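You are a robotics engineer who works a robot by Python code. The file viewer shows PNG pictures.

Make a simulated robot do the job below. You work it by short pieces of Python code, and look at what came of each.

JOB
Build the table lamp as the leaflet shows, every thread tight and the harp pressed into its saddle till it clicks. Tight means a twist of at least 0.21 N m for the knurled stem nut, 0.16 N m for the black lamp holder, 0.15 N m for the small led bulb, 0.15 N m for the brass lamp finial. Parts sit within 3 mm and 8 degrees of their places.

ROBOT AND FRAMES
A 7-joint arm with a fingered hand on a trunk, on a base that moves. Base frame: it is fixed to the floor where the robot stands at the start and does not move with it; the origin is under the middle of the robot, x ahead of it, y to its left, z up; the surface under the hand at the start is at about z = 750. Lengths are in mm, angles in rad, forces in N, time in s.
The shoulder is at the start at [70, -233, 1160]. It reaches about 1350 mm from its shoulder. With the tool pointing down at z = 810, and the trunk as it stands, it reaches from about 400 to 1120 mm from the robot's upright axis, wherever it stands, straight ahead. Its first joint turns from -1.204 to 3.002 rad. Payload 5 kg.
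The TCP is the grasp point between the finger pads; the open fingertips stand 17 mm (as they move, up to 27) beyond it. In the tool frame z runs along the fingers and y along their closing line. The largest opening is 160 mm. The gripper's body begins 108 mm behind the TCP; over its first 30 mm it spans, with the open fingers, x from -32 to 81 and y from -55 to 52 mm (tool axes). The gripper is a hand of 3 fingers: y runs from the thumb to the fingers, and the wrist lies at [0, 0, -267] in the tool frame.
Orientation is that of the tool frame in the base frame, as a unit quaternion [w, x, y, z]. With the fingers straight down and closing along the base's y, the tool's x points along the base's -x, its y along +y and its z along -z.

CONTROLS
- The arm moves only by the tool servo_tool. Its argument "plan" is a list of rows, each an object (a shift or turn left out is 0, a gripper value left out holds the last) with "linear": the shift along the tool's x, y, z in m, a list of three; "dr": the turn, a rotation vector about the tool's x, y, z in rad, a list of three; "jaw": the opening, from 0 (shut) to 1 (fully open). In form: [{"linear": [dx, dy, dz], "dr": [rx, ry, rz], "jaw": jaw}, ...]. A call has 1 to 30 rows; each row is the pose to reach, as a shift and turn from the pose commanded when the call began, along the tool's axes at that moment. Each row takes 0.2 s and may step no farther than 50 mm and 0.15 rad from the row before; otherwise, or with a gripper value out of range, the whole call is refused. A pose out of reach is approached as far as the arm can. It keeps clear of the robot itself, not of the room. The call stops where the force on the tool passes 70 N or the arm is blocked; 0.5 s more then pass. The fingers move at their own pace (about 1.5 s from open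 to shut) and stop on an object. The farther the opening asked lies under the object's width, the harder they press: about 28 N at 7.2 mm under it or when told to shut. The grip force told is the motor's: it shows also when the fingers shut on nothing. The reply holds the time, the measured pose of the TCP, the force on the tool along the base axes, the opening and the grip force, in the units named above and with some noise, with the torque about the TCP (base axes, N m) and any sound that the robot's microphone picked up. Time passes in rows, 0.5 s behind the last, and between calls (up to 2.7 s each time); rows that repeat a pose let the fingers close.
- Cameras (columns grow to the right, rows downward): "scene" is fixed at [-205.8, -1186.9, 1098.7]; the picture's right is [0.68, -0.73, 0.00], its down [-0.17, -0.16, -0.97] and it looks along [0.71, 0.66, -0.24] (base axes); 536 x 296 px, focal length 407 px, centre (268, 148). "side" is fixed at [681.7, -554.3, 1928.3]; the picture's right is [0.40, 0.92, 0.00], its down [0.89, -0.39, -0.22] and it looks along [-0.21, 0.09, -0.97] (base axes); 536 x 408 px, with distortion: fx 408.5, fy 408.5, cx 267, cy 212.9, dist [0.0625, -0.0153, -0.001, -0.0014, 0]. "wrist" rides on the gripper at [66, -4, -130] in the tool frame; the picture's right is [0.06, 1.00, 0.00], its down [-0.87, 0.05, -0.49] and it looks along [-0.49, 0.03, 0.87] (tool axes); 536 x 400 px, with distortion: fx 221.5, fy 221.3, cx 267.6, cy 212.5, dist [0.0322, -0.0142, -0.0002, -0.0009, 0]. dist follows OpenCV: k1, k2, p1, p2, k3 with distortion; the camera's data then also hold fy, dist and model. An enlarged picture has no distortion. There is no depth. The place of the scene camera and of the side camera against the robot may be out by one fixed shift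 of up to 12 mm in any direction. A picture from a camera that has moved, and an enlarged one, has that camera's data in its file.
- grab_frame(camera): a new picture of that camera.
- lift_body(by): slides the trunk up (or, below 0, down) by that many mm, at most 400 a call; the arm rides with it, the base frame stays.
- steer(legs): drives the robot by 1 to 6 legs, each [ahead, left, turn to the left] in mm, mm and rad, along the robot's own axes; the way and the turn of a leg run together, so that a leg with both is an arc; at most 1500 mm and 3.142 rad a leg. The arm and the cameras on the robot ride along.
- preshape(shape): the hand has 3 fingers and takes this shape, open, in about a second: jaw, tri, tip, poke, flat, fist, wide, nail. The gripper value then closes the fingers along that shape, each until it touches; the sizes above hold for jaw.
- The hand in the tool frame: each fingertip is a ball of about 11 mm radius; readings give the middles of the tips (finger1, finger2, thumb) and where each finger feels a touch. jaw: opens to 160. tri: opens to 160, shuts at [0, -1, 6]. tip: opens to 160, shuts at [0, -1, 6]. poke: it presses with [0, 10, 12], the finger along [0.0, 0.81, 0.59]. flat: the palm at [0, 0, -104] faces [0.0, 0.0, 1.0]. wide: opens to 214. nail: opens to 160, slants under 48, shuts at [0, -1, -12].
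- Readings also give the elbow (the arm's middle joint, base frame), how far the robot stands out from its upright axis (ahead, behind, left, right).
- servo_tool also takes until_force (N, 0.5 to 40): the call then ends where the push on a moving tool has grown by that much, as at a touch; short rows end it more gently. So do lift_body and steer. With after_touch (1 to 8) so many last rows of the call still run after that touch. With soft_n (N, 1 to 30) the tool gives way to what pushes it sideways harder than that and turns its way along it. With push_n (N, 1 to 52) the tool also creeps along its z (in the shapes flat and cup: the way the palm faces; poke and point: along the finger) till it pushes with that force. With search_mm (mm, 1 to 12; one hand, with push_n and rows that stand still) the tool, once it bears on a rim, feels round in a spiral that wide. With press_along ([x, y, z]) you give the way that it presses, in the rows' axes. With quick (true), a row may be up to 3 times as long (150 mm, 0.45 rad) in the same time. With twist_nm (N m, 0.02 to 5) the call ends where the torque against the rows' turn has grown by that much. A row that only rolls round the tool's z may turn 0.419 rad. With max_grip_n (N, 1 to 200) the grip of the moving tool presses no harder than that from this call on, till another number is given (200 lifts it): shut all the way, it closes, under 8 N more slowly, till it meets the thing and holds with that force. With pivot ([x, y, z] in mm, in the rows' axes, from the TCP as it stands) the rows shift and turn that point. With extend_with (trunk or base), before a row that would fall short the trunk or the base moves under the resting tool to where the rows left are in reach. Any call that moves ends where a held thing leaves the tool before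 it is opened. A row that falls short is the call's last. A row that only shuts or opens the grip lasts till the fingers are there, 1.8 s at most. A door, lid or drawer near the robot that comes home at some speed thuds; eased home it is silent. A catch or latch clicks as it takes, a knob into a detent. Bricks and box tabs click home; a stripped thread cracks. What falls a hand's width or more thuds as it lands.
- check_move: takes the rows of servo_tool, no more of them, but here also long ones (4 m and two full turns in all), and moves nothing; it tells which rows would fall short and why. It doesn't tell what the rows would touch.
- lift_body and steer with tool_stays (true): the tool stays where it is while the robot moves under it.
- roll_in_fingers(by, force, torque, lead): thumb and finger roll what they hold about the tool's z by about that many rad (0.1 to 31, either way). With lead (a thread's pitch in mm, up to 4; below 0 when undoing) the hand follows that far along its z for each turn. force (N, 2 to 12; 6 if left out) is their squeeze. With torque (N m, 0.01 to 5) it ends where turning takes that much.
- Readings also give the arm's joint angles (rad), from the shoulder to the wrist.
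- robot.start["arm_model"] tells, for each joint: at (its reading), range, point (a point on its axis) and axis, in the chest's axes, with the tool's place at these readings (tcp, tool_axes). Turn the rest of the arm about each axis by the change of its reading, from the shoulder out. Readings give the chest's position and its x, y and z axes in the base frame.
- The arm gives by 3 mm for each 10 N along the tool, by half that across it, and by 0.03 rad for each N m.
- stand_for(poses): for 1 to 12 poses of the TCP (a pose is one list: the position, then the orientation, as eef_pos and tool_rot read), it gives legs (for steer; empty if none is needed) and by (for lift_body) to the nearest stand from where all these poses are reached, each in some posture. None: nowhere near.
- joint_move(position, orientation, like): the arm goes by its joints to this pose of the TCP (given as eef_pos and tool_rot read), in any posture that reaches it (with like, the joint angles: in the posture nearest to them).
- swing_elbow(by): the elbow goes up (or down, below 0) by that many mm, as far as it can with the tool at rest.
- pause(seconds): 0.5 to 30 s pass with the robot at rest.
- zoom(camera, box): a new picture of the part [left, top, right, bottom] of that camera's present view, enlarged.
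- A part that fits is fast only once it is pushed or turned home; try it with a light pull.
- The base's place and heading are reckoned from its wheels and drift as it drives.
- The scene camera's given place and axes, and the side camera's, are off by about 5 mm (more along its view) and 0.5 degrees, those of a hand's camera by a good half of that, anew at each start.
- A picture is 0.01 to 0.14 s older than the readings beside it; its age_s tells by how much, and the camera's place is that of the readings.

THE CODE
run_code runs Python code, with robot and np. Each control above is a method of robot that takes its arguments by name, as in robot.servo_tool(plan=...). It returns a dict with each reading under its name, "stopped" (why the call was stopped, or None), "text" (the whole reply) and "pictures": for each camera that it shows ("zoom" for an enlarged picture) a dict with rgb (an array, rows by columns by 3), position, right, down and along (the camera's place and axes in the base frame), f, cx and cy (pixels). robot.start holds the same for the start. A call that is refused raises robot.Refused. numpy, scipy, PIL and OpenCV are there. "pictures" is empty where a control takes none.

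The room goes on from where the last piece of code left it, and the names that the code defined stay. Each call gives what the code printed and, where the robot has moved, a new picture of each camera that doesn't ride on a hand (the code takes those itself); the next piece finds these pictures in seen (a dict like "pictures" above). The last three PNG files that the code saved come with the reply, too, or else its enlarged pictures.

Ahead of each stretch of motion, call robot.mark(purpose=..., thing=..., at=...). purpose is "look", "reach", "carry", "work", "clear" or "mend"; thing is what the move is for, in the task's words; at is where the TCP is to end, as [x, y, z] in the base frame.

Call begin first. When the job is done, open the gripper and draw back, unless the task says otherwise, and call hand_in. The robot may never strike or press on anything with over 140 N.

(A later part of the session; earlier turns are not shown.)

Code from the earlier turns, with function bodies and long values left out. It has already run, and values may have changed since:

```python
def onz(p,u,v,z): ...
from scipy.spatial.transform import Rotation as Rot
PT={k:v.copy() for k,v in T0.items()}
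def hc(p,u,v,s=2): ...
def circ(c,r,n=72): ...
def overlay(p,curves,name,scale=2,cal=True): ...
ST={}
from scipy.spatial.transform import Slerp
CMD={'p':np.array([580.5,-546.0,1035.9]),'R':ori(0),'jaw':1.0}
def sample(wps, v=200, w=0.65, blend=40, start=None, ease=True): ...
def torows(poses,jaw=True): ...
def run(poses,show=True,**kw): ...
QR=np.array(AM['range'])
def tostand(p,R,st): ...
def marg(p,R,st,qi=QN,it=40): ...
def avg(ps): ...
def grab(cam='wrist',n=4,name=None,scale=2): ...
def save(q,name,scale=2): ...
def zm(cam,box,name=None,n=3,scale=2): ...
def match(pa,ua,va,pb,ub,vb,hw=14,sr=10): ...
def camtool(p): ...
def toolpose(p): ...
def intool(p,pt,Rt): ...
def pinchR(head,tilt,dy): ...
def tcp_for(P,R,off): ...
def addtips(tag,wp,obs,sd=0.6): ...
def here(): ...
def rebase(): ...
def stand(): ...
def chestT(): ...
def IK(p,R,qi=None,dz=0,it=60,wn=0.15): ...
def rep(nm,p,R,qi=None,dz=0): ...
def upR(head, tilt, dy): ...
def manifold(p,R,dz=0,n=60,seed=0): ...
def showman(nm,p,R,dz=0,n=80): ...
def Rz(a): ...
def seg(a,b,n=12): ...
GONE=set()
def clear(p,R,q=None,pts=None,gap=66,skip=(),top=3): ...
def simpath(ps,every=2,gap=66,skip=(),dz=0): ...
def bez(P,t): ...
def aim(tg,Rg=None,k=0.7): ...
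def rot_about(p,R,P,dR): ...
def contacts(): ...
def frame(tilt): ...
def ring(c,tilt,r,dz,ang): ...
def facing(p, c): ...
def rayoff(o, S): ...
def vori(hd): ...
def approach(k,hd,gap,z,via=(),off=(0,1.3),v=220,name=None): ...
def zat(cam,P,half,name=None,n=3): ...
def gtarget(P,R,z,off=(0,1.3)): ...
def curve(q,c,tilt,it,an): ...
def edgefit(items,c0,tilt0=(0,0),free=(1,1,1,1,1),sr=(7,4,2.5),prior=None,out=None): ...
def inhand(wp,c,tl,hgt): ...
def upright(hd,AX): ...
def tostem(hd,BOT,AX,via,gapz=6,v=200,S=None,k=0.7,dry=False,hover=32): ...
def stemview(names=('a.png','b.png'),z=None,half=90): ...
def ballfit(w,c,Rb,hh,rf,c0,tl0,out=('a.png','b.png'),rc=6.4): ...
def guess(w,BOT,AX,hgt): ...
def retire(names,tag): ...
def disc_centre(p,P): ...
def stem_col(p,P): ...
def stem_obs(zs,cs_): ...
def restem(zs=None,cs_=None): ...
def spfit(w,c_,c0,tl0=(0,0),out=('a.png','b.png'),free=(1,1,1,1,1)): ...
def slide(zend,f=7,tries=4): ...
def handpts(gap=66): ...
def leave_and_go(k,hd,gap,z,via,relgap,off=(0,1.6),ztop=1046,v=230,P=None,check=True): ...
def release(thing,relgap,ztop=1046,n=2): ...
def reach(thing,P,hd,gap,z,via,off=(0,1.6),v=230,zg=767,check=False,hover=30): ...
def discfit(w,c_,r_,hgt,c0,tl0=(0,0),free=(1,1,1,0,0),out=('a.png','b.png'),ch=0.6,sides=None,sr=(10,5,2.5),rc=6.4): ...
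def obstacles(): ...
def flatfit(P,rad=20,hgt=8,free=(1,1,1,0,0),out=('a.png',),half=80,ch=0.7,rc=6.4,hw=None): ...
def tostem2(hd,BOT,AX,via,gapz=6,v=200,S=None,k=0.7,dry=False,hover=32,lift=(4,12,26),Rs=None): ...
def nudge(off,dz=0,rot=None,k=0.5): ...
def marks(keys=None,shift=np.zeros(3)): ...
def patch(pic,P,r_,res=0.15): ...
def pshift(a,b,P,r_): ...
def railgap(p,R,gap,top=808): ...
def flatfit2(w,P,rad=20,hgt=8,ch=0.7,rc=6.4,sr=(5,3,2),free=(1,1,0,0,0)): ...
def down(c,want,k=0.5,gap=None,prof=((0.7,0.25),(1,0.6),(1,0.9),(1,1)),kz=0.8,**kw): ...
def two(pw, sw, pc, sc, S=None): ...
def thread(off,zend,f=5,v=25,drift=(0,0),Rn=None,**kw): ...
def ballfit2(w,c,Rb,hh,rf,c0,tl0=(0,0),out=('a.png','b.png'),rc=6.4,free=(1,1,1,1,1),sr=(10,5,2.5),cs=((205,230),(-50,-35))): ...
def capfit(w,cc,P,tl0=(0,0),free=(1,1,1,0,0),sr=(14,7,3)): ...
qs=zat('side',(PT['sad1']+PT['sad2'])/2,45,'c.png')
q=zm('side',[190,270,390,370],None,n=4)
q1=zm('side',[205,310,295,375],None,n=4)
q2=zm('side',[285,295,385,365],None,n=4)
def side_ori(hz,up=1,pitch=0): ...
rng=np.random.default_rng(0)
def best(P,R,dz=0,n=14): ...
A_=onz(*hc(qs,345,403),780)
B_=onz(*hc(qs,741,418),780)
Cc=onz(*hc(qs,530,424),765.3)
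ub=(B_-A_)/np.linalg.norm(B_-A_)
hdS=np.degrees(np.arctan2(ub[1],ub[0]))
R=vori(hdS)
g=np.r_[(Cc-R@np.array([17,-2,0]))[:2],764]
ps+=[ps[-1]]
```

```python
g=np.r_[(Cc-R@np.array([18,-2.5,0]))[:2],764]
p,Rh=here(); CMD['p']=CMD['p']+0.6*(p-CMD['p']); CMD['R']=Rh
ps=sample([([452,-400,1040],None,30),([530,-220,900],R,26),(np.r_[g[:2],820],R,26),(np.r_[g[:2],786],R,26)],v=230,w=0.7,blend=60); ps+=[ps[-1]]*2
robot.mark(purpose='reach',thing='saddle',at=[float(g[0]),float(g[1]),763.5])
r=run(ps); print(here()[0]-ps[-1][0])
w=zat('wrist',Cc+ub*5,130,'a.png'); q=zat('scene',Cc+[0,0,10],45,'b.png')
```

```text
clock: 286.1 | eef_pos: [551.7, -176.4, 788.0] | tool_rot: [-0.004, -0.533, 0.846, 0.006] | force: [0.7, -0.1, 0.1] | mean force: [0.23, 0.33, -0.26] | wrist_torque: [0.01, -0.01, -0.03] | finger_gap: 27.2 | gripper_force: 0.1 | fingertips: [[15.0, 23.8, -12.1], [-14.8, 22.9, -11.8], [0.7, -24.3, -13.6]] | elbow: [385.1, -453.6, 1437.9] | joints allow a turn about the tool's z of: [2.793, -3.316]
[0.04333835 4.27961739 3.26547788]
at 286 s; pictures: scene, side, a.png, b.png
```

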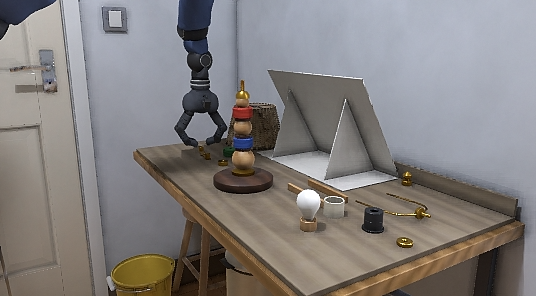

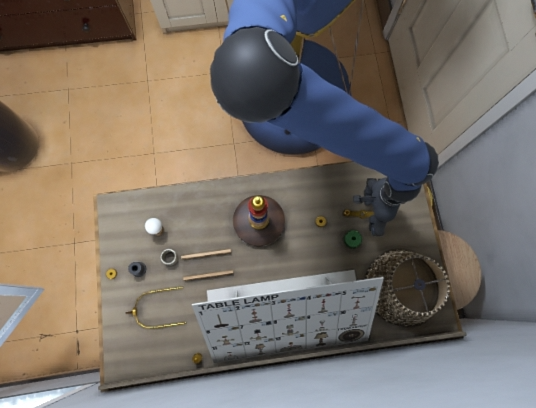

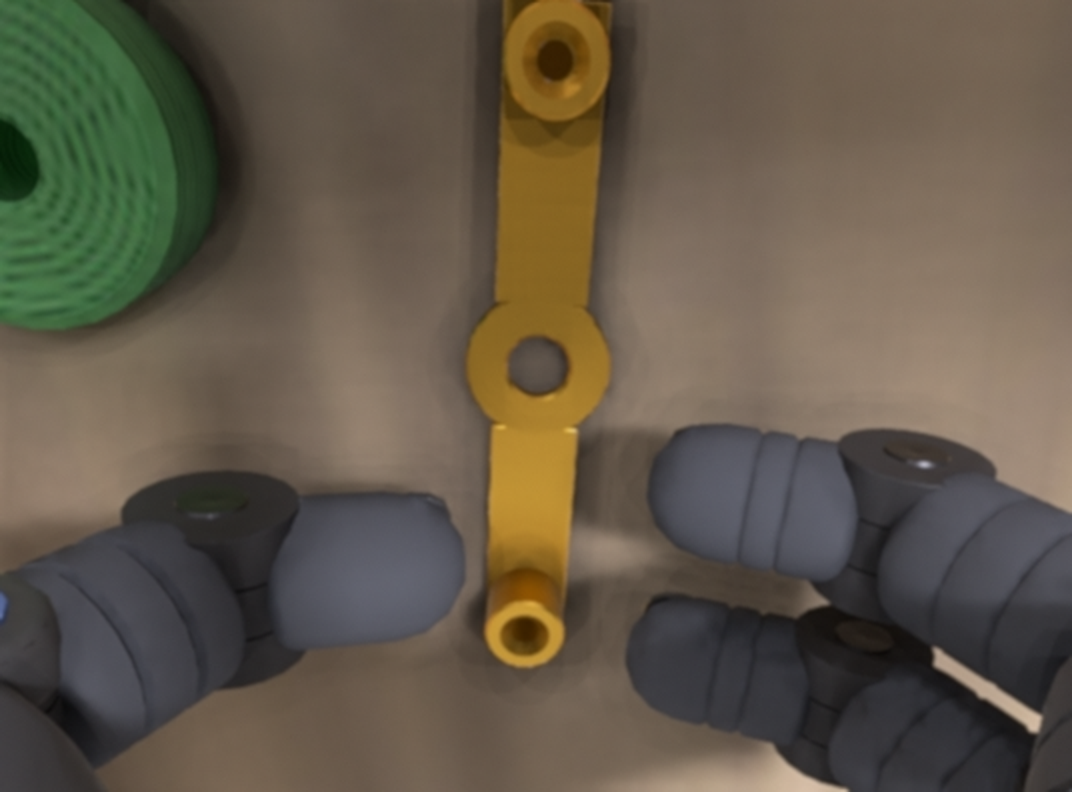

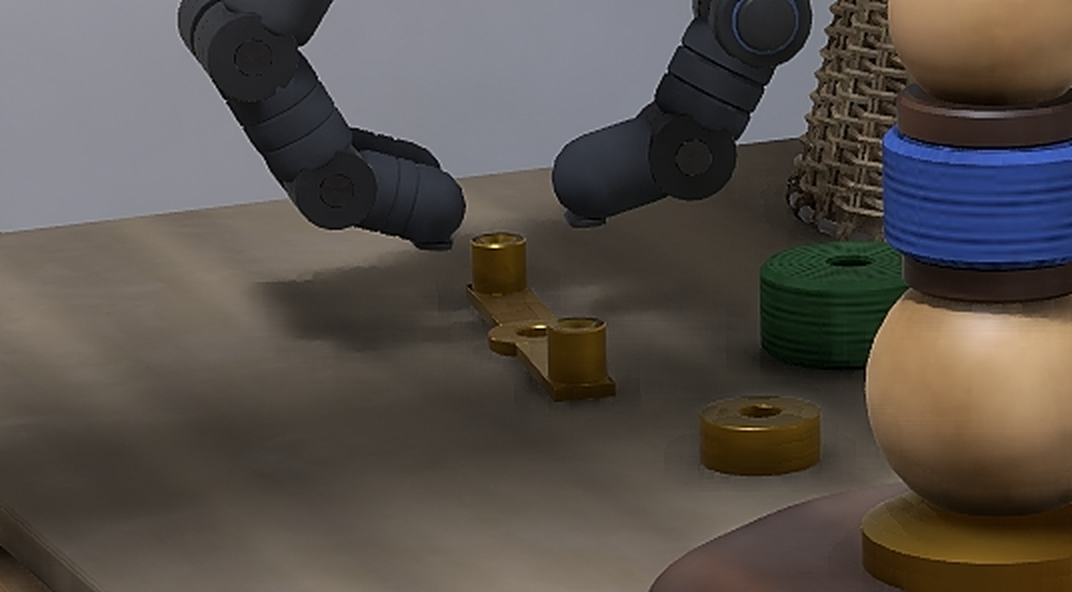

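```python
p,Rh=toolpose(w)
Cw=onz(*hc(w,538,366),765.6); Aw=onz(*hc(w,557,60),780); Bw=onz(*hc(w,525,633),780)
for P in(Cw,Aw,Bw): print(P.round(1),(Rh.T@(P-p)).round(1))
print(np.linalg.norm(Aw-Bw))
r=down(Cw,(18,-2.5,2.0),k=0.4,kz=0.3,prof=((0.7,0.4),(1,0.85),(1,1)))
p0=CMD['p'].copy()
r=run([(p0+[0,0,-z],CMD['R'],CMD['jaw']) for z in np.arange(1,10,1.)],until_force=2.5)
w=zat('wrist',Cc+ub*5,130,'a.png'); q=zat('scene',Cc+[0,0,10],45,'b.png'); print(here()[0])
```

```text
[ 546.  -197.2  765.6] [22.5 -4.5 24.5]
[ 525.1 -240.8  780. ] [70.8 -4.3 10.1]
[ 566.5 -153.8  780. ] [-25.6  -4.1  10. ]
96.33928075240966
e [0.  4.3 3.3] d [ -0.3  -1.8 -19.4] des [ 551.5 -179.9  767.6]
clock: 287.2 | eef_pos: [552.3, -180.0, 768.3] | tool_rot: [-0.004, -0.533, 0.846, 0.006] | force: [-0.8, 0.2, -0.4] | wrist_torque: [0.0, -0.01, 0.01] | finger_gap: 27.2 | gripper_force: 0.0 | fingertips: [[15.0, 23.8, -12.1], [-14.8, 22.9, -11.8], [0.7, -24.3, -13.6]] | elbow: [398.2, -453.2, 1425.5] | joints allow a turn about the tool's z of: [2.793, -3.316]
clock: 289.6 | eef_pos: [554.9, -181.1, 761.4] | tool_rot: [-0.004, -0.533, 0.846, 0.006] | force: [0.5, -0.5, 1.1] | wrist_torque: [-0.03, -0.03, 0.04] | finger_gap: 26.7 | gripper_force: 0.2 | fingertips: [[15.0, 23.8, -12.1], [-14.8, 22.9, -11.8], [0.7, -24.3, -13.6]] | touch: [-, -, [-0.6, -24.4, -1.0]] | elbow: [400.7, -453.1, 1420.2] | joints allow a turn about the tool's z of: [2.793, -3.316] | stopped in row 9: the force on the tool changed by as much as was asked; the commanded pose now lies on the row's line, as far along as the tool got
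[ 554.2670643  -180.52580764  761.51497558]
at 290 s; pictures: scene, side, a.png, b.png
```

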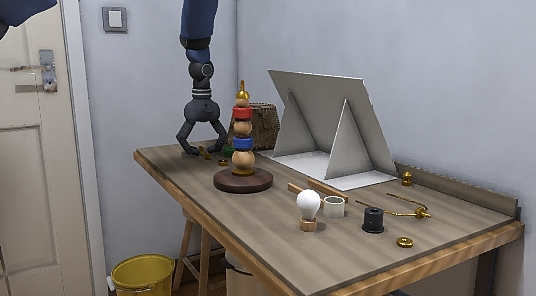

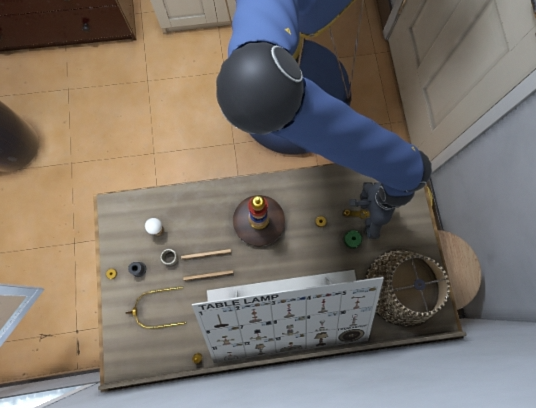

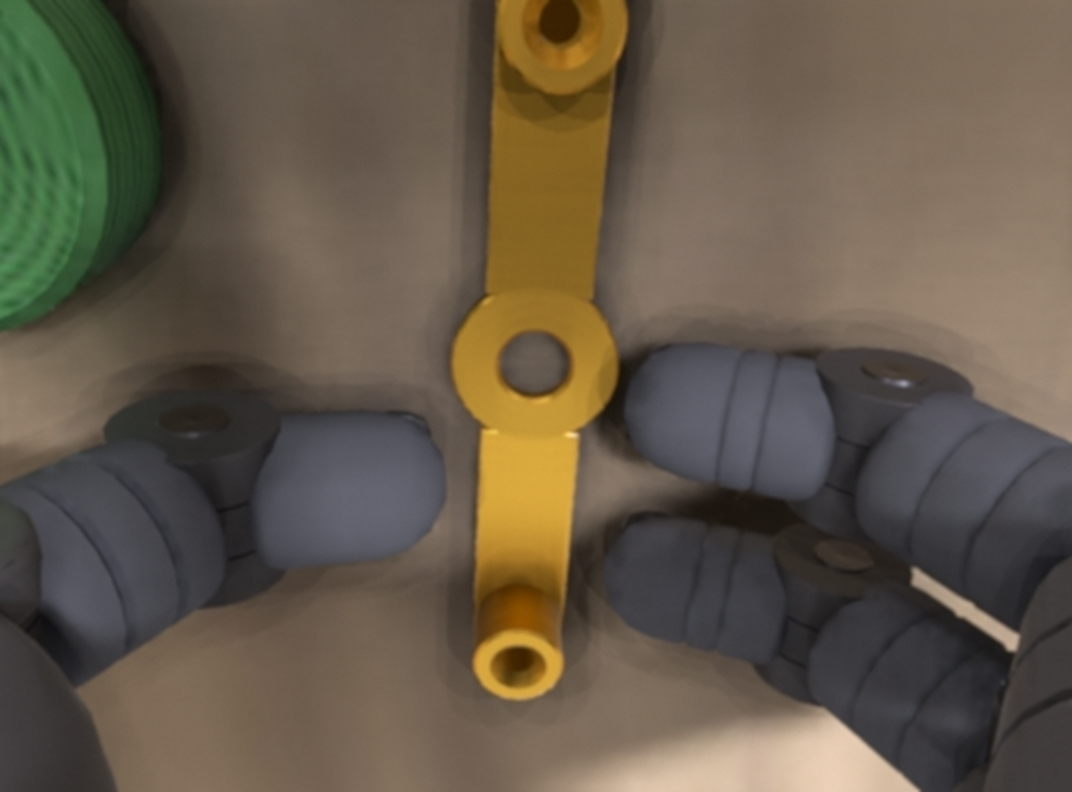

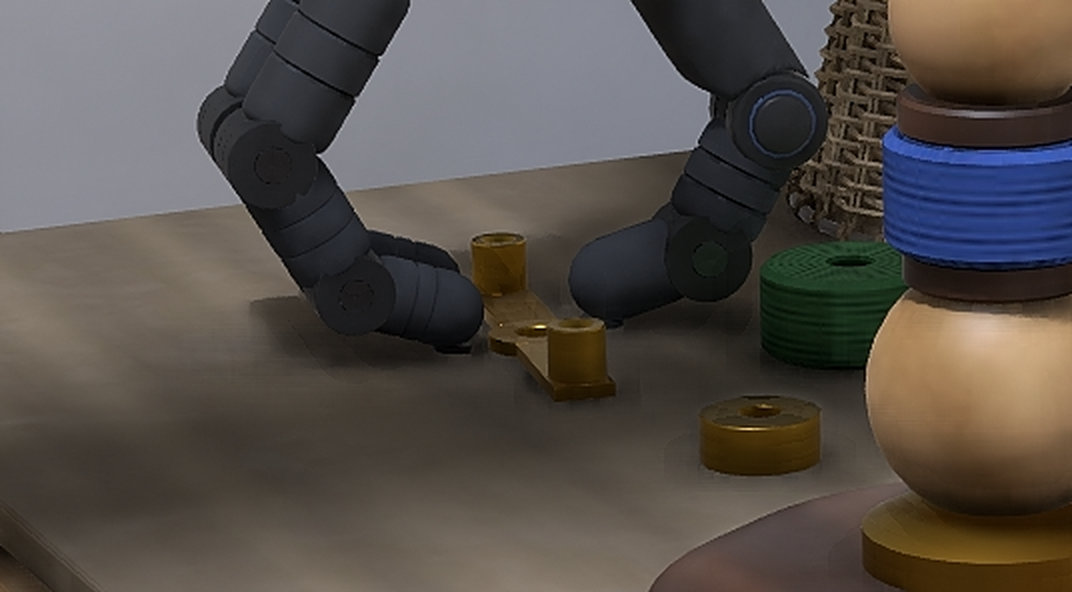

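```python
p0=CMD['p'].copy()
r=run([(p0,CMD['R'],0.0)]*4,max_grip_n=9,push_n=2)
contacts()
w=zat('wrist',Cc+ub*5,130,'a.png'); q=zat('scene',Cc+[0,0,10],45,'b.png')
```

```text
clock: 291.7 | eef_pos: [555.2, -180.7, 761.3] | tool_rot: [-0.003, -0.533, 0.846, 0.006] | force: [0.2, -0.1, 1.8] | mean force: [0.51, -0.8, 2.12] | wrist_torque: [0.01, -0.02, 0.0] | finger_gap: 11.6 | gripper_force: 9.1 | fingertips: [[15.3, 18.3, -11.6], [-14.9, 14.0, -12.3], [-0.4, -17.7, -12.4]] | touch: [[18.1, 10.2, -2.8], [-15.3, 5.6, -3.1], [-0.2, -10.2, -2.7]] | elbow: [400.7, -453.1, 1420.2] | joints allow a turn about the tool's z of: [2.793, -3.316]
[ 554.6 -180.1  761.4] [array([ 531.7, -186.1,  773.3]), array([ 548.6, -160.7,  773.9]), array([ 570.9, -187.5,  773.6])]
[array([ 6. , -6. , -8.9]), array([ 7.6, -3.2, -9.3]), array([-7. ,  3.1, -9.6])]
at 292 s; pictures: scene, side, a.png, b.png
```

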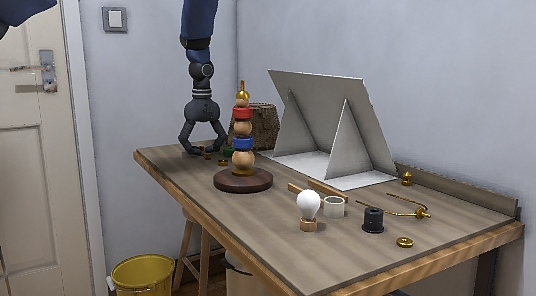

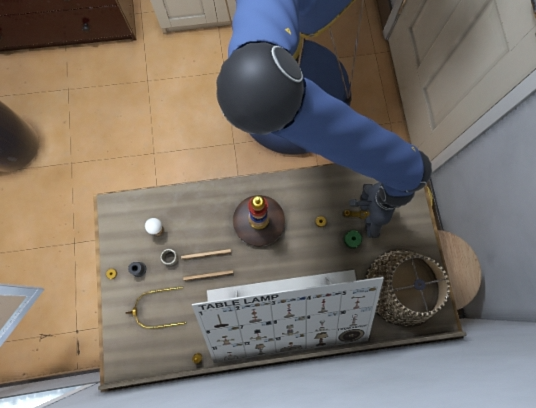

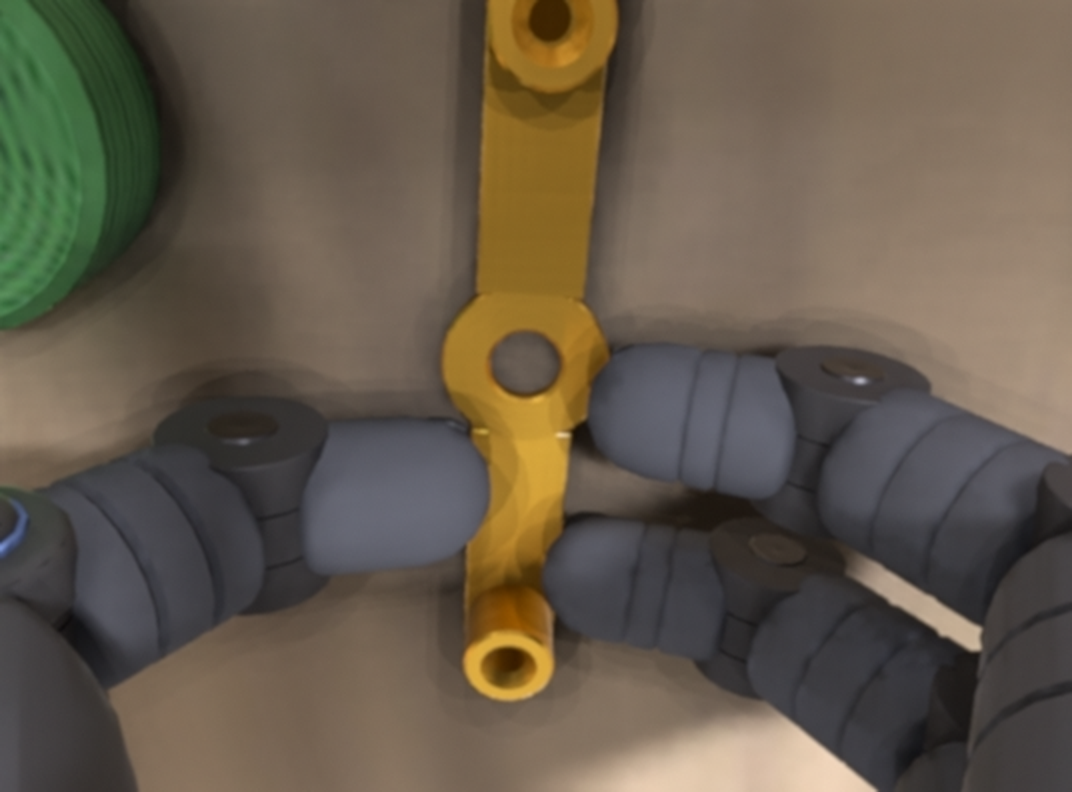

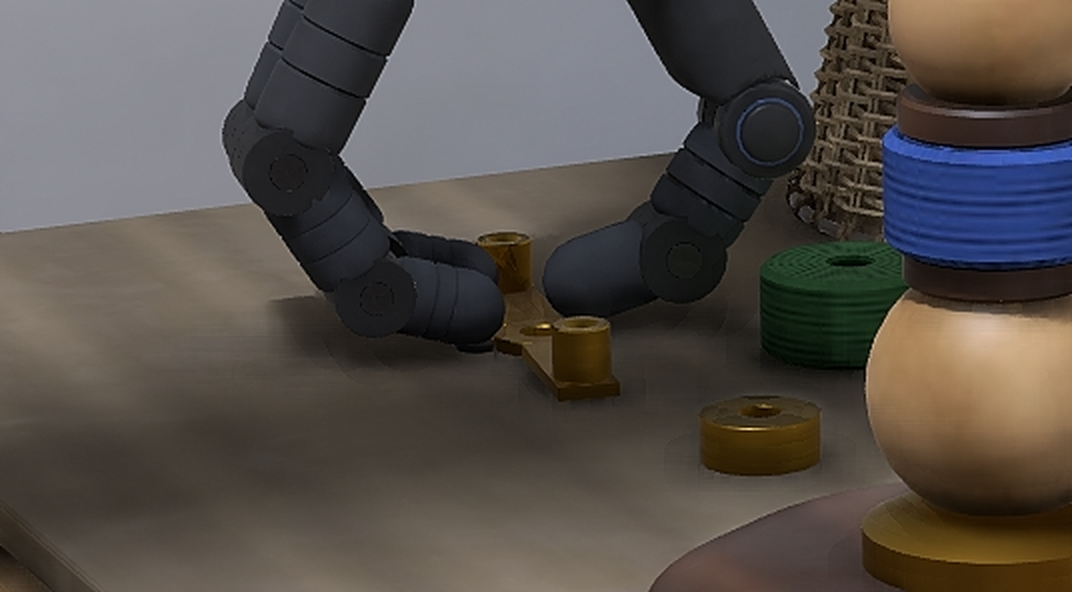

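```python
GONE.add('saddle')
robot.mark(purpose='carry',thing='saddle',at=[463,-486,993])
def sadfit(w,p0,R0,out='a.png'):
    pass
p,Rh=toolpose(w); Cw=onz(*hc(w,526,363),765.8); Aw=onz(*hc(w,550,17),780); Bw=onz(*hc(w,509,664),780)
SAD=[Rh.T@(P-p) for P in(Cw,Aw,Bw)]; print(np.round(SAD,1))
p0=CMD['p'].copy()
r=run([(p0+[0,0,z],CMD['R'],0.0) for z in(2,7,15,24,32)],max_grip_n=12)
p,Rh=here(); w2=zat('wrist',p+Rh@SAD[0]+ub*5,130); p,Rh=toolpose(w2)
overlay(w2,[circ(p+Rh@SAD[0],5.9,40),circ(p+Rh@SAD[0],13,40),circ(p+Rh@SAD[1],7.5,40),circ(p+Rh@SAD[2],7.5,40)],'a.png'); q=zat('scene',Cc+[0,0,30],45,'b.png')
```

```text
[[ 19.6  -2.1  -4.3]
 [ 67.5  -2.3 -18.5]
 [-28.3  -2.  -18.5]]
clock: 293.2 | eef_pos: [553.6, -179.8, 791.4] | tool_rot: [-0.003, -0.533, 0.846, 0.006] | force: [0.8, 1.2, -1.4] | wrist_torque: [0.01, 0.03, 0.03] | finger_gap: 10.2 | gripper_force: 11.7 | fingertips: [[15.1, 17.6, -11.1], [-14.3, 13.2, -11.5], [-0.4, -17.7, -12.4]] | touch: [[17.6, 10.7, -2.6], [-15.8, 6.2, -3.3], [0.3, -10.4, -2.6]] | elbow: [384.7, -457.0, 1438.5] | joints allow a turn about the tool's z of: [2.793, -3.316]
at 293 s; pictures: scene, side, a.png, b.png
```

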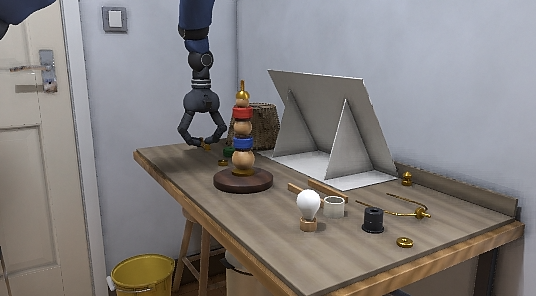

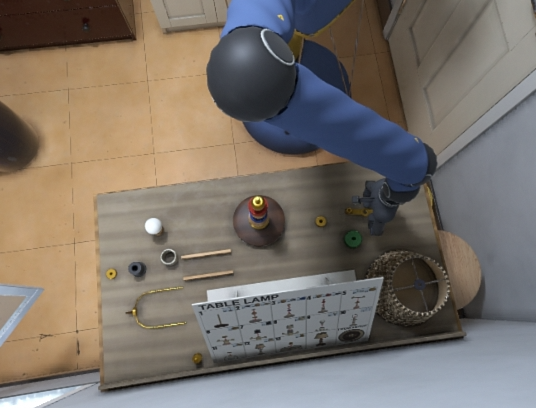

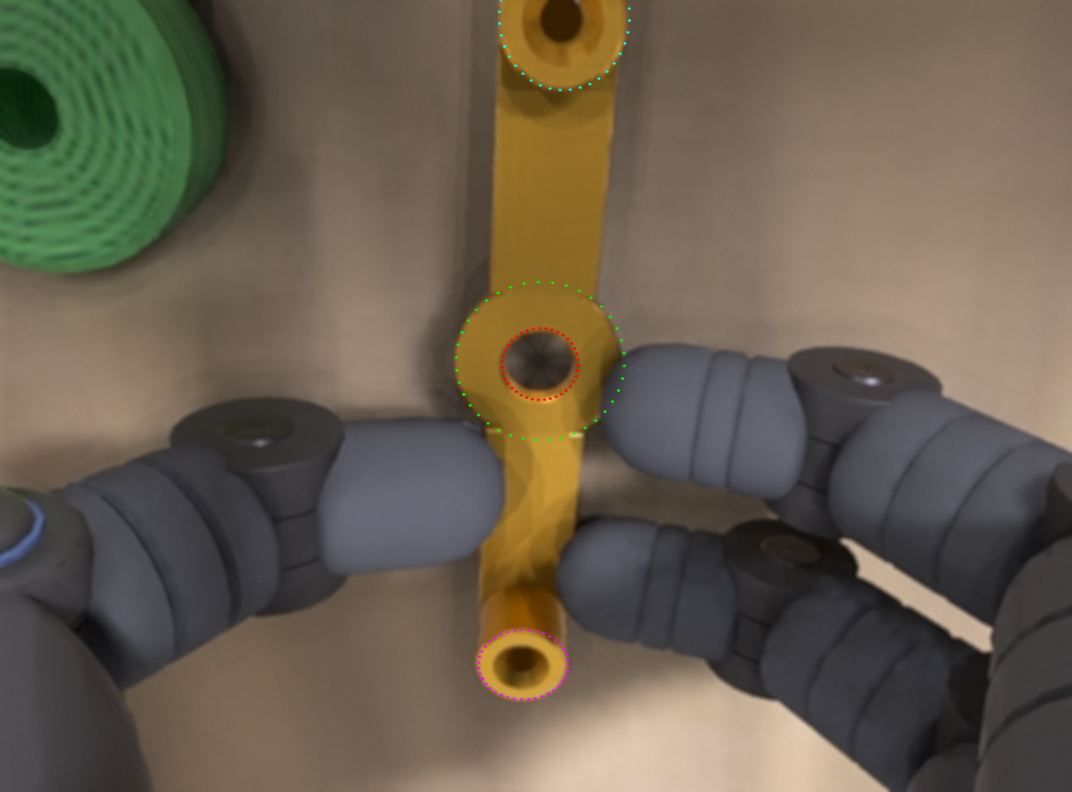

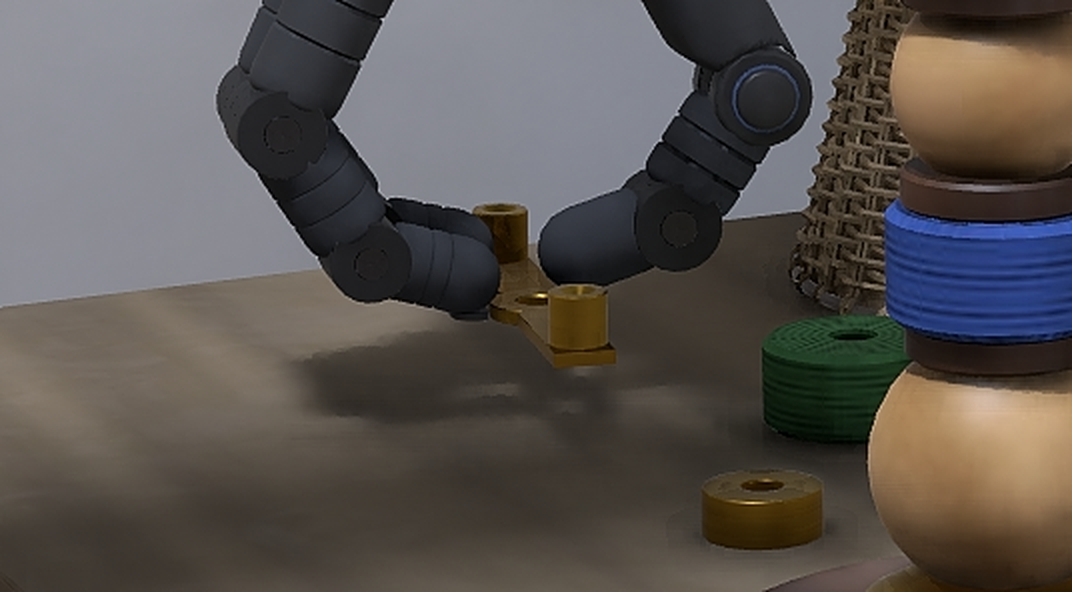

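```python
AX=Rh.T@np.array([0,0,1.]); BOT=SAD[0]-3.5*AX
ps,tg=tostem2(-20,BOT,AX,[[540,-195,860],[505,-270,1000],[470,-390,1052]],lift=(),k=0.2,gapz=5,v=180,hover=26)
# the turn is spread over the whole way
R0=CMD['R']; R1=ps[-1][1]; n=len(ps)-7; sl=Slerp([0,1],Rot.from_matrix([R0,R1]))
u=lambda i: min(1,(i+0.5)/n)
ps=[(a,sl(u(i)).as_matrix(),j) for i,(a,b,j) in enumerate(ps)]
print(len(ps),max(np.linalg.norm(Rot.from_matrix(ps[i][1].T@ps[i+1][1]).as_rotvec()) for i in range(len(ps)-1)))
for a,b,j in ps[::2]:
    E=np.array([a+b@np.array([x,-2,0]) for x in np.linspace(-36,76,15)]); print(a.round(0),np.hypot(*(E[:,:2]-PT['stem1'][:2]).T).min().round(0),end='; ')
r=run(ps)
p,Rh=here(); w=zat('wrist',p+Rh@SAD[0],60,'a.png'); cc=zat('scene',PT['stem1']+[0,0,5],45,'b.png')
```

```text
27 0.07358919168589526
[ 551. -185.  812.] 241.0; [ 539. -198.  866.] 228.0; [ 533. -211.  889.] 220.0; [ 527. -223.  912.] 214.0; [ 521. -235.  934.] 211.0; [ 516. -247.  957.] 209.0; [ 510. -259.  979.] 207.0; [ 501. -283. 1003.] 194.0; [ 485. -337. 1029.] 147.0; [ 471. -402. 1049.] 83.0; [ 466. -472. 1050.] 16.0; [ 466. -488. 1037.] 0.0; [ 466. -488. 1026.] 0.0; [ 466. -488. 1024.] 0.0; clock: 298.7 | eef_pos: [460.9, -488.6, 1021.3] | tool_rot: [0.003, 0.173, 0.985, 0.007] | force: [-0.5, 0.2, -1.2] | wrist_torque: [-0.02, 0.0, 0.0] | finger_gap: 10.0 | gripper_force: 12.1 | fingertips: [[14.7, 18.0, -11.9], [-14.3, 13.2, -11.5], [-0.4, -17.7, -12.4]] | touch: [[18.1, 11.2, -2.2], [-17.0, 6.2, -1.8], [3.4, -10.3, -2.5]] | elbow: [68.4, -662.4, 1488.2] | joints allow a turn about the tool's z of: [1.745, -4.189]
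at 299 s; pictures: scene, side, a.png, b.png
```

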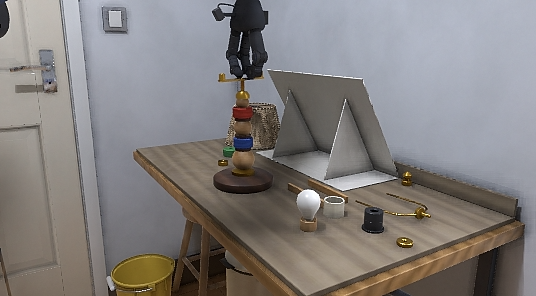

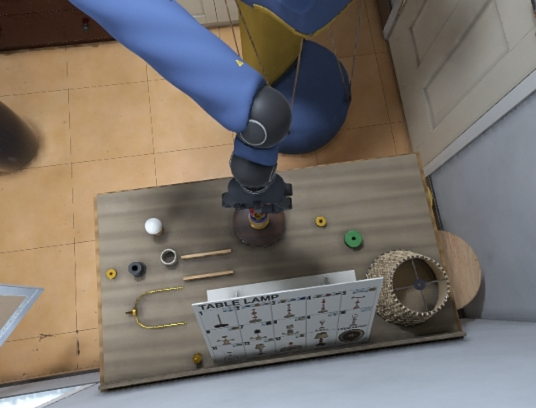

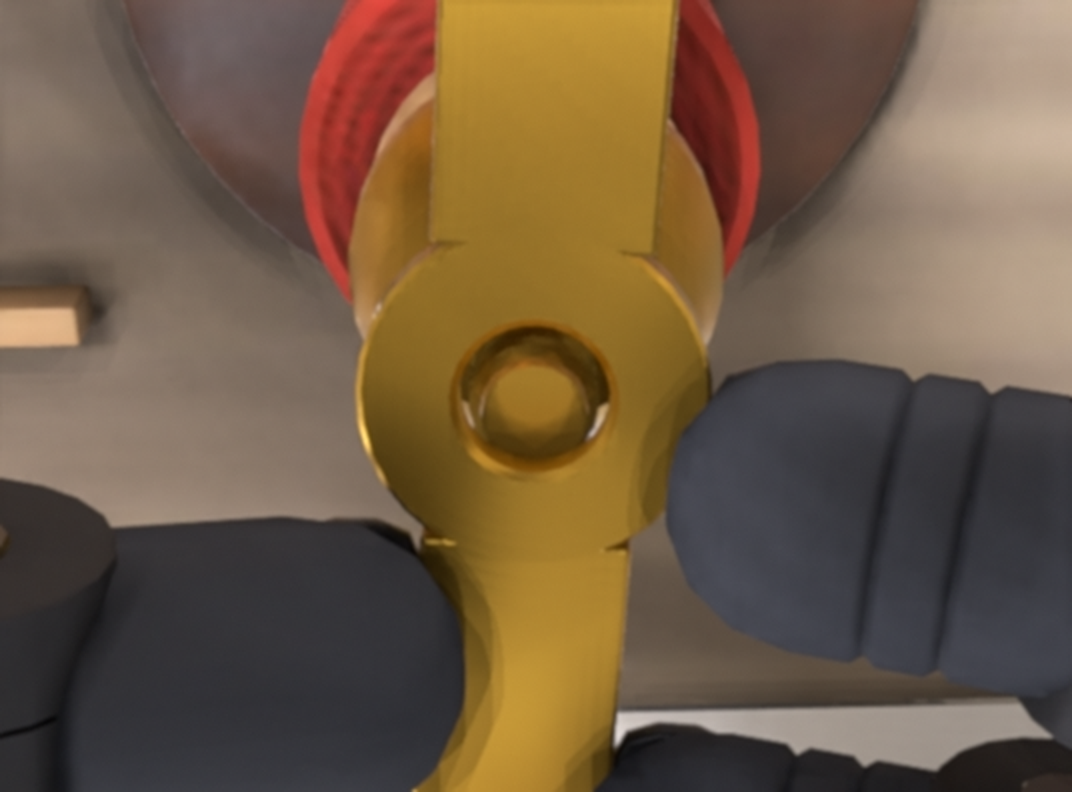

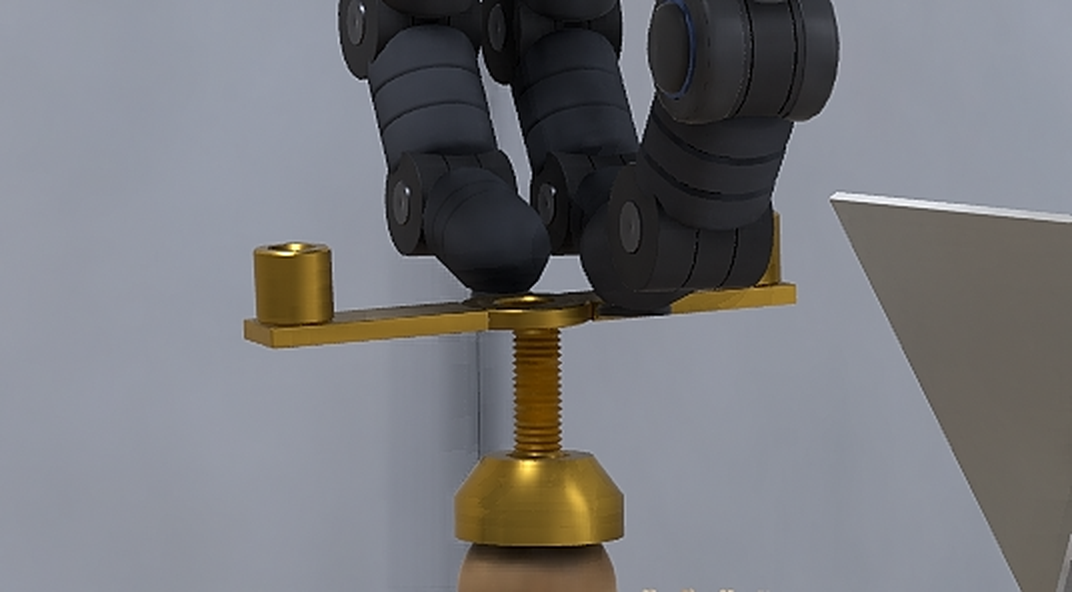

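```python
p,Rh=here(); hole=Rh@SAD[0]; om=np.radians(1.8)*np.cross(Rh[:,0],[0,0,1.]); Q=Rot.from_rotvec(om).as_matrix()
print(p,CMD['p'],hole)
e=p-CMD['p']; base=CMD['p']+np.r_[e[:2]*0.5,0]+hole-Q@hole; Rn=Q@CMD['R']
ps=[(CMD['p']+(base-CMD['p'])*min(1,z/6)+[0,0,-z],Rn if z>3 else CMD['R'],0.0) for z in(2,5,9,13,17,21,25,28,30)]
r=run(ps,until_force=3.5)
p,Rh=here(); w=zat('wrist',p+Rh@SAD[0],60,'a.png'); cc=zat('scene',PT['stem1']+[0,0,-10],45,'b.png'); print(p)
```

```text
[ 462.22718196 -488.57005603 1021.09361079] [ 465.68208849 -488.26145528 1023.54975028] [-19.18465382   4.58070082   4.18124916]
clock: 299.8 | eef_pos: [461.5, -488.9, 1019.9] | tool_rot: [-0.006, 0.174, 0.985, 0.009] | force: [0.3, -0.2, -0.6] | wrist_torque: [0.02, -0.05, -0.02] | finger_gap: 10.0 | gripper_force: 11.7 | fingertips: [[14.7, 18.0, -11.9], [-14.3, 13.2, -11.5], [-0.4, -17.7, -12.4]] | touch: [[18.0, 11.4, -2.4], [-17.9, 6.0, -1.4], [4.0, -9.9, -0.8]] | elbow: [69.6, -659.6, 1489.2] | joints allow a turn about the tool's z of: [1.745, -4.189] | stopped in row 3: the force on the tool changed by as much as was asked; the commanded pose now lies on the row's line, as far along as the tool got
[ 461.95702064 -488.70951698 1019.96952239]
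at 300 s; pictures: scene, side, a.png, b.png
```

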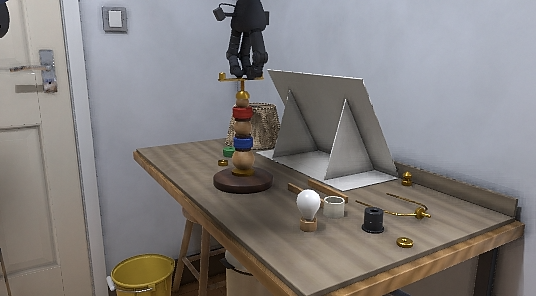

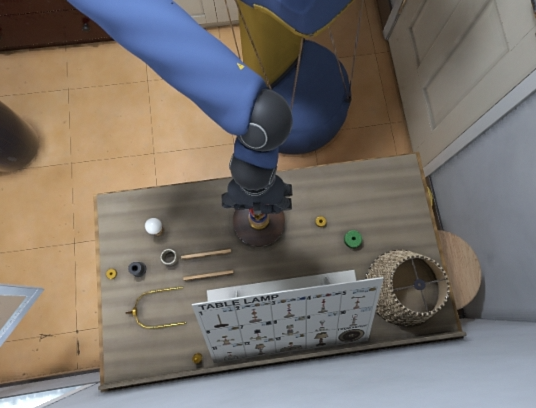

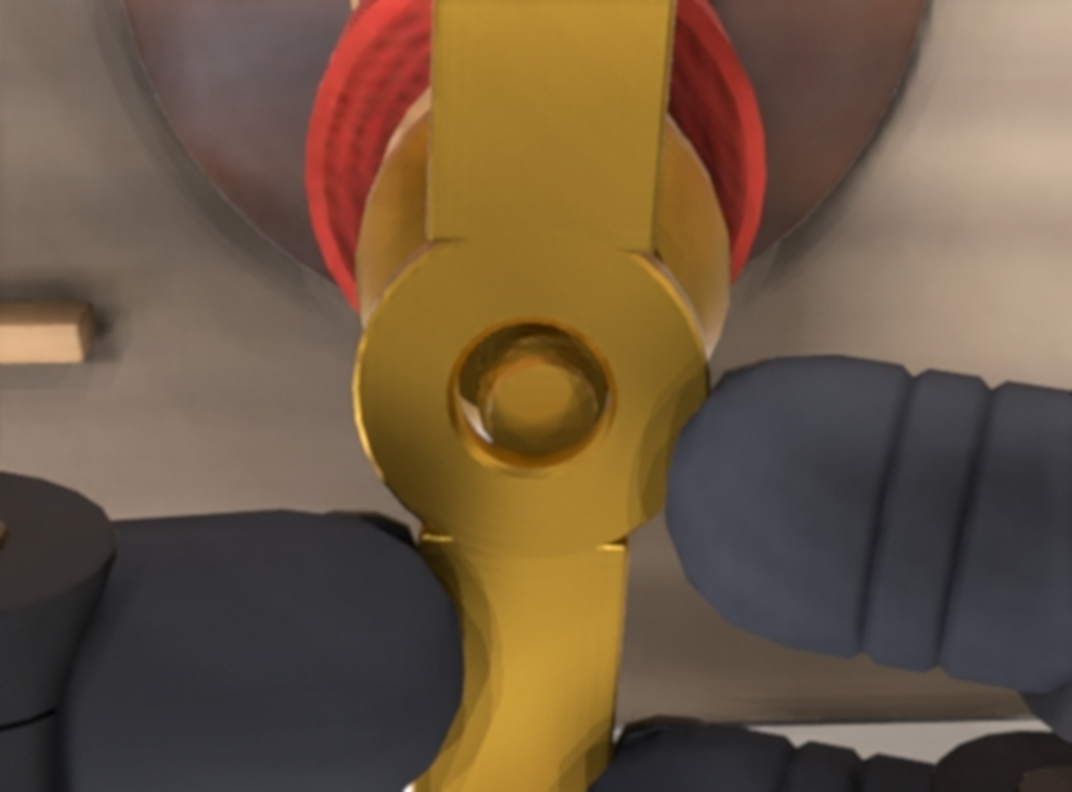

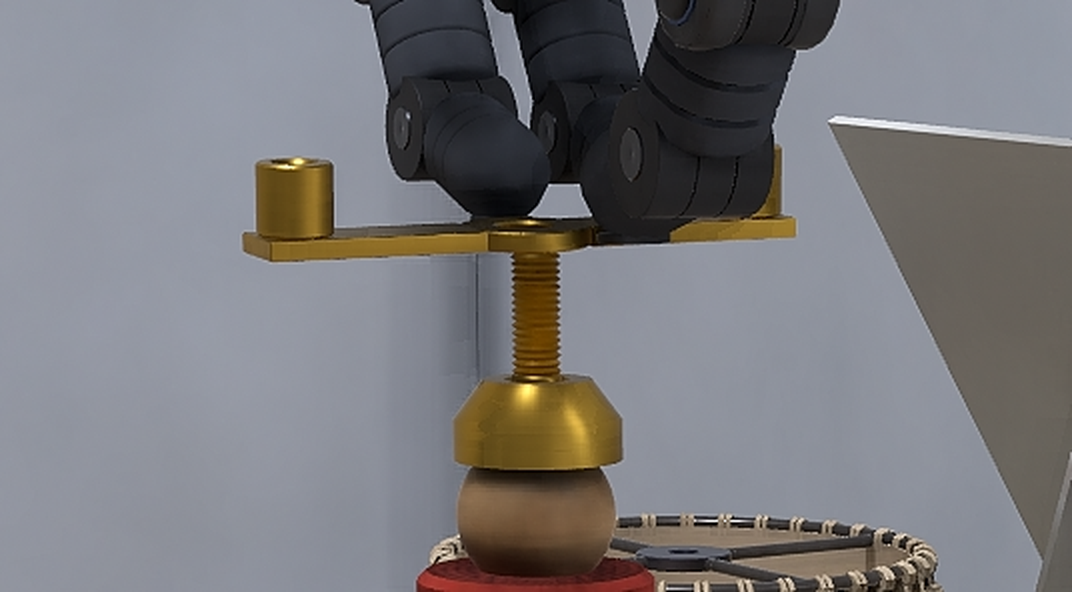

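```python
sh=Rh@np.array([-1.9,0.6,0]); p0=CMD['p']+sh; print(CMD['p'],sh)
r=run([(p0+[0,0,0.6],CMD['R'],0.0)])
p,Rh=here(); w=zat('wrist',p+Rh@SAD[0],60,'a.png'); print(p)
```

```text
[ 461.5 -488.9 1019.9] [ 1.99057817 -0.08510518 -0.01885887]
clock: 300.3 | eef_pos: [462.2, -489.2, 1021.1] | tool_rot: [-0.014, 0.174, 0.985, 0.011] | force: [-1.0, 0.8, -1.0] | wrist_torque: [0.03, 0.0, 0.0] | finger_gap: 10.0 | gripper_force: 12.2 | fingertips: [[14.7, 18.0, -11.9], [-14.3, 13.2, -11.5], [-0.4, -17.7, -12.4]] | touch: [[18.6, 10.8, -1.9], [-17.9, 6.2, -2.9], [4.4, -10.1, -0.4]] | elbow: [74.2, -661.1, 1490.9] | joints allow a turn about the tool's z of: [1.92, -4.189]
[ 462.71207462 -489.06240642 1020.48356479]
at 300 s; pictures: scene, side, a.png
```

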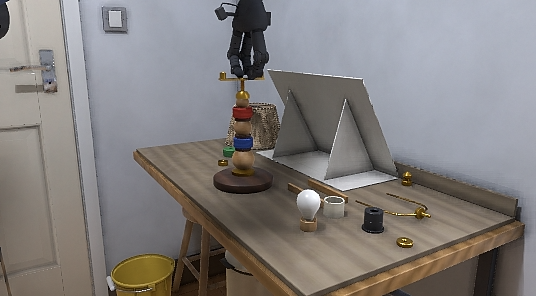

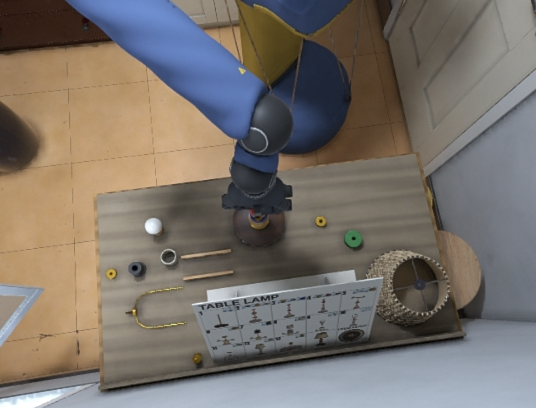

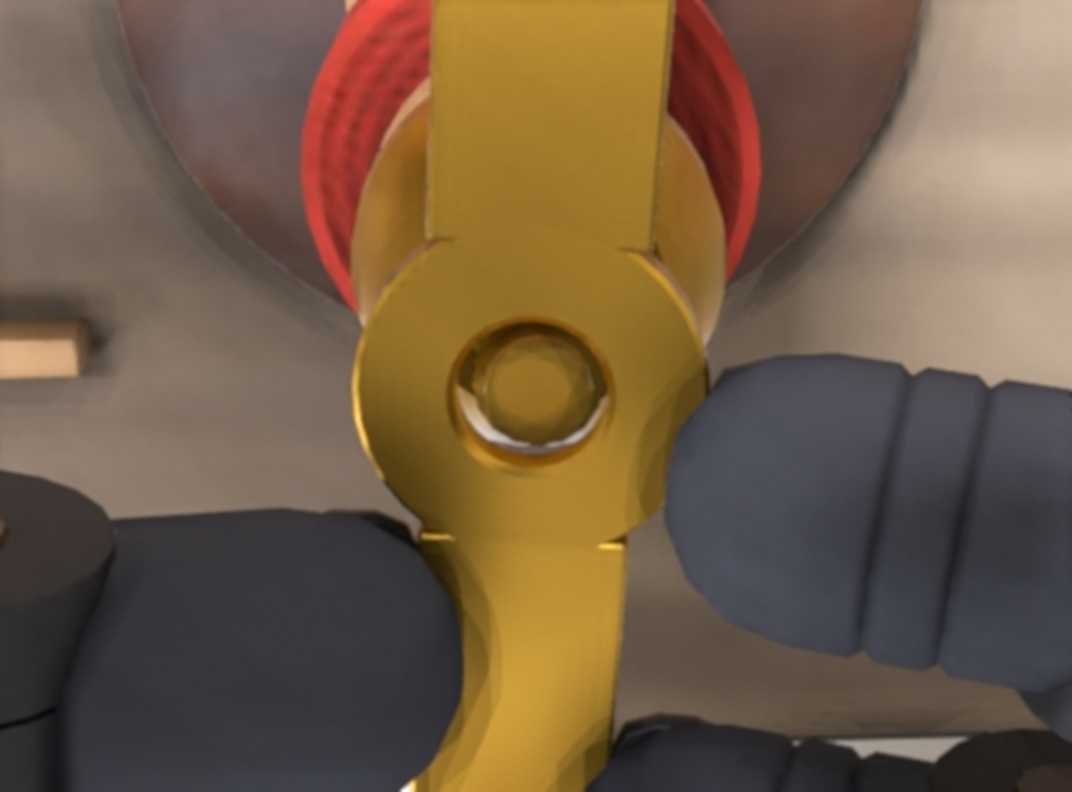

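```python
sh=Rh@np.array([-0.9,0.3,0]); sh[2]=0
r=thread(-sh,991.5,f=3.5)
p,Rh=here(); w=zat('wrist',p+Rh@SAD[0],60,'a.png'); cc=zat('scene',PT['stem1']+[0,0,-15],45,'b.png')
```

```text
clock: 302.7 | eef_pos: [464.5, -488.9, 993.1] | tool_rot: [-0.014, 0.174, 0.985, 0.011] | force: [0.0, -0.9, -1.3] | wrist_torque: [0.03, -0.02, 0.01] | finger_gap: 9.4 | gripper_force: 12.0 | fingertips: [[14.8, 17.8, -10.8], [-14.3, 13.2, -11.5], [-0.4, -17.7, -12.4]] | touch: [[17.5, 11.2, -1.2], [-15.3, 6.4, -1.7], [1.6, -10.1, -2.2]] | elbow: [82.0, -665.3, 1474.9] | joints allow a turn about the tool's z of: [1.745, -4.189] | stopped in row 8: the force on the tool changed by as much as was asked; the commanded pose now lies on the row's line, as far along as the tool got
[ 464.62869844 -489.42273403  993.43258367]
at 303 s; pictures: scene, side, a.png, b.png
```

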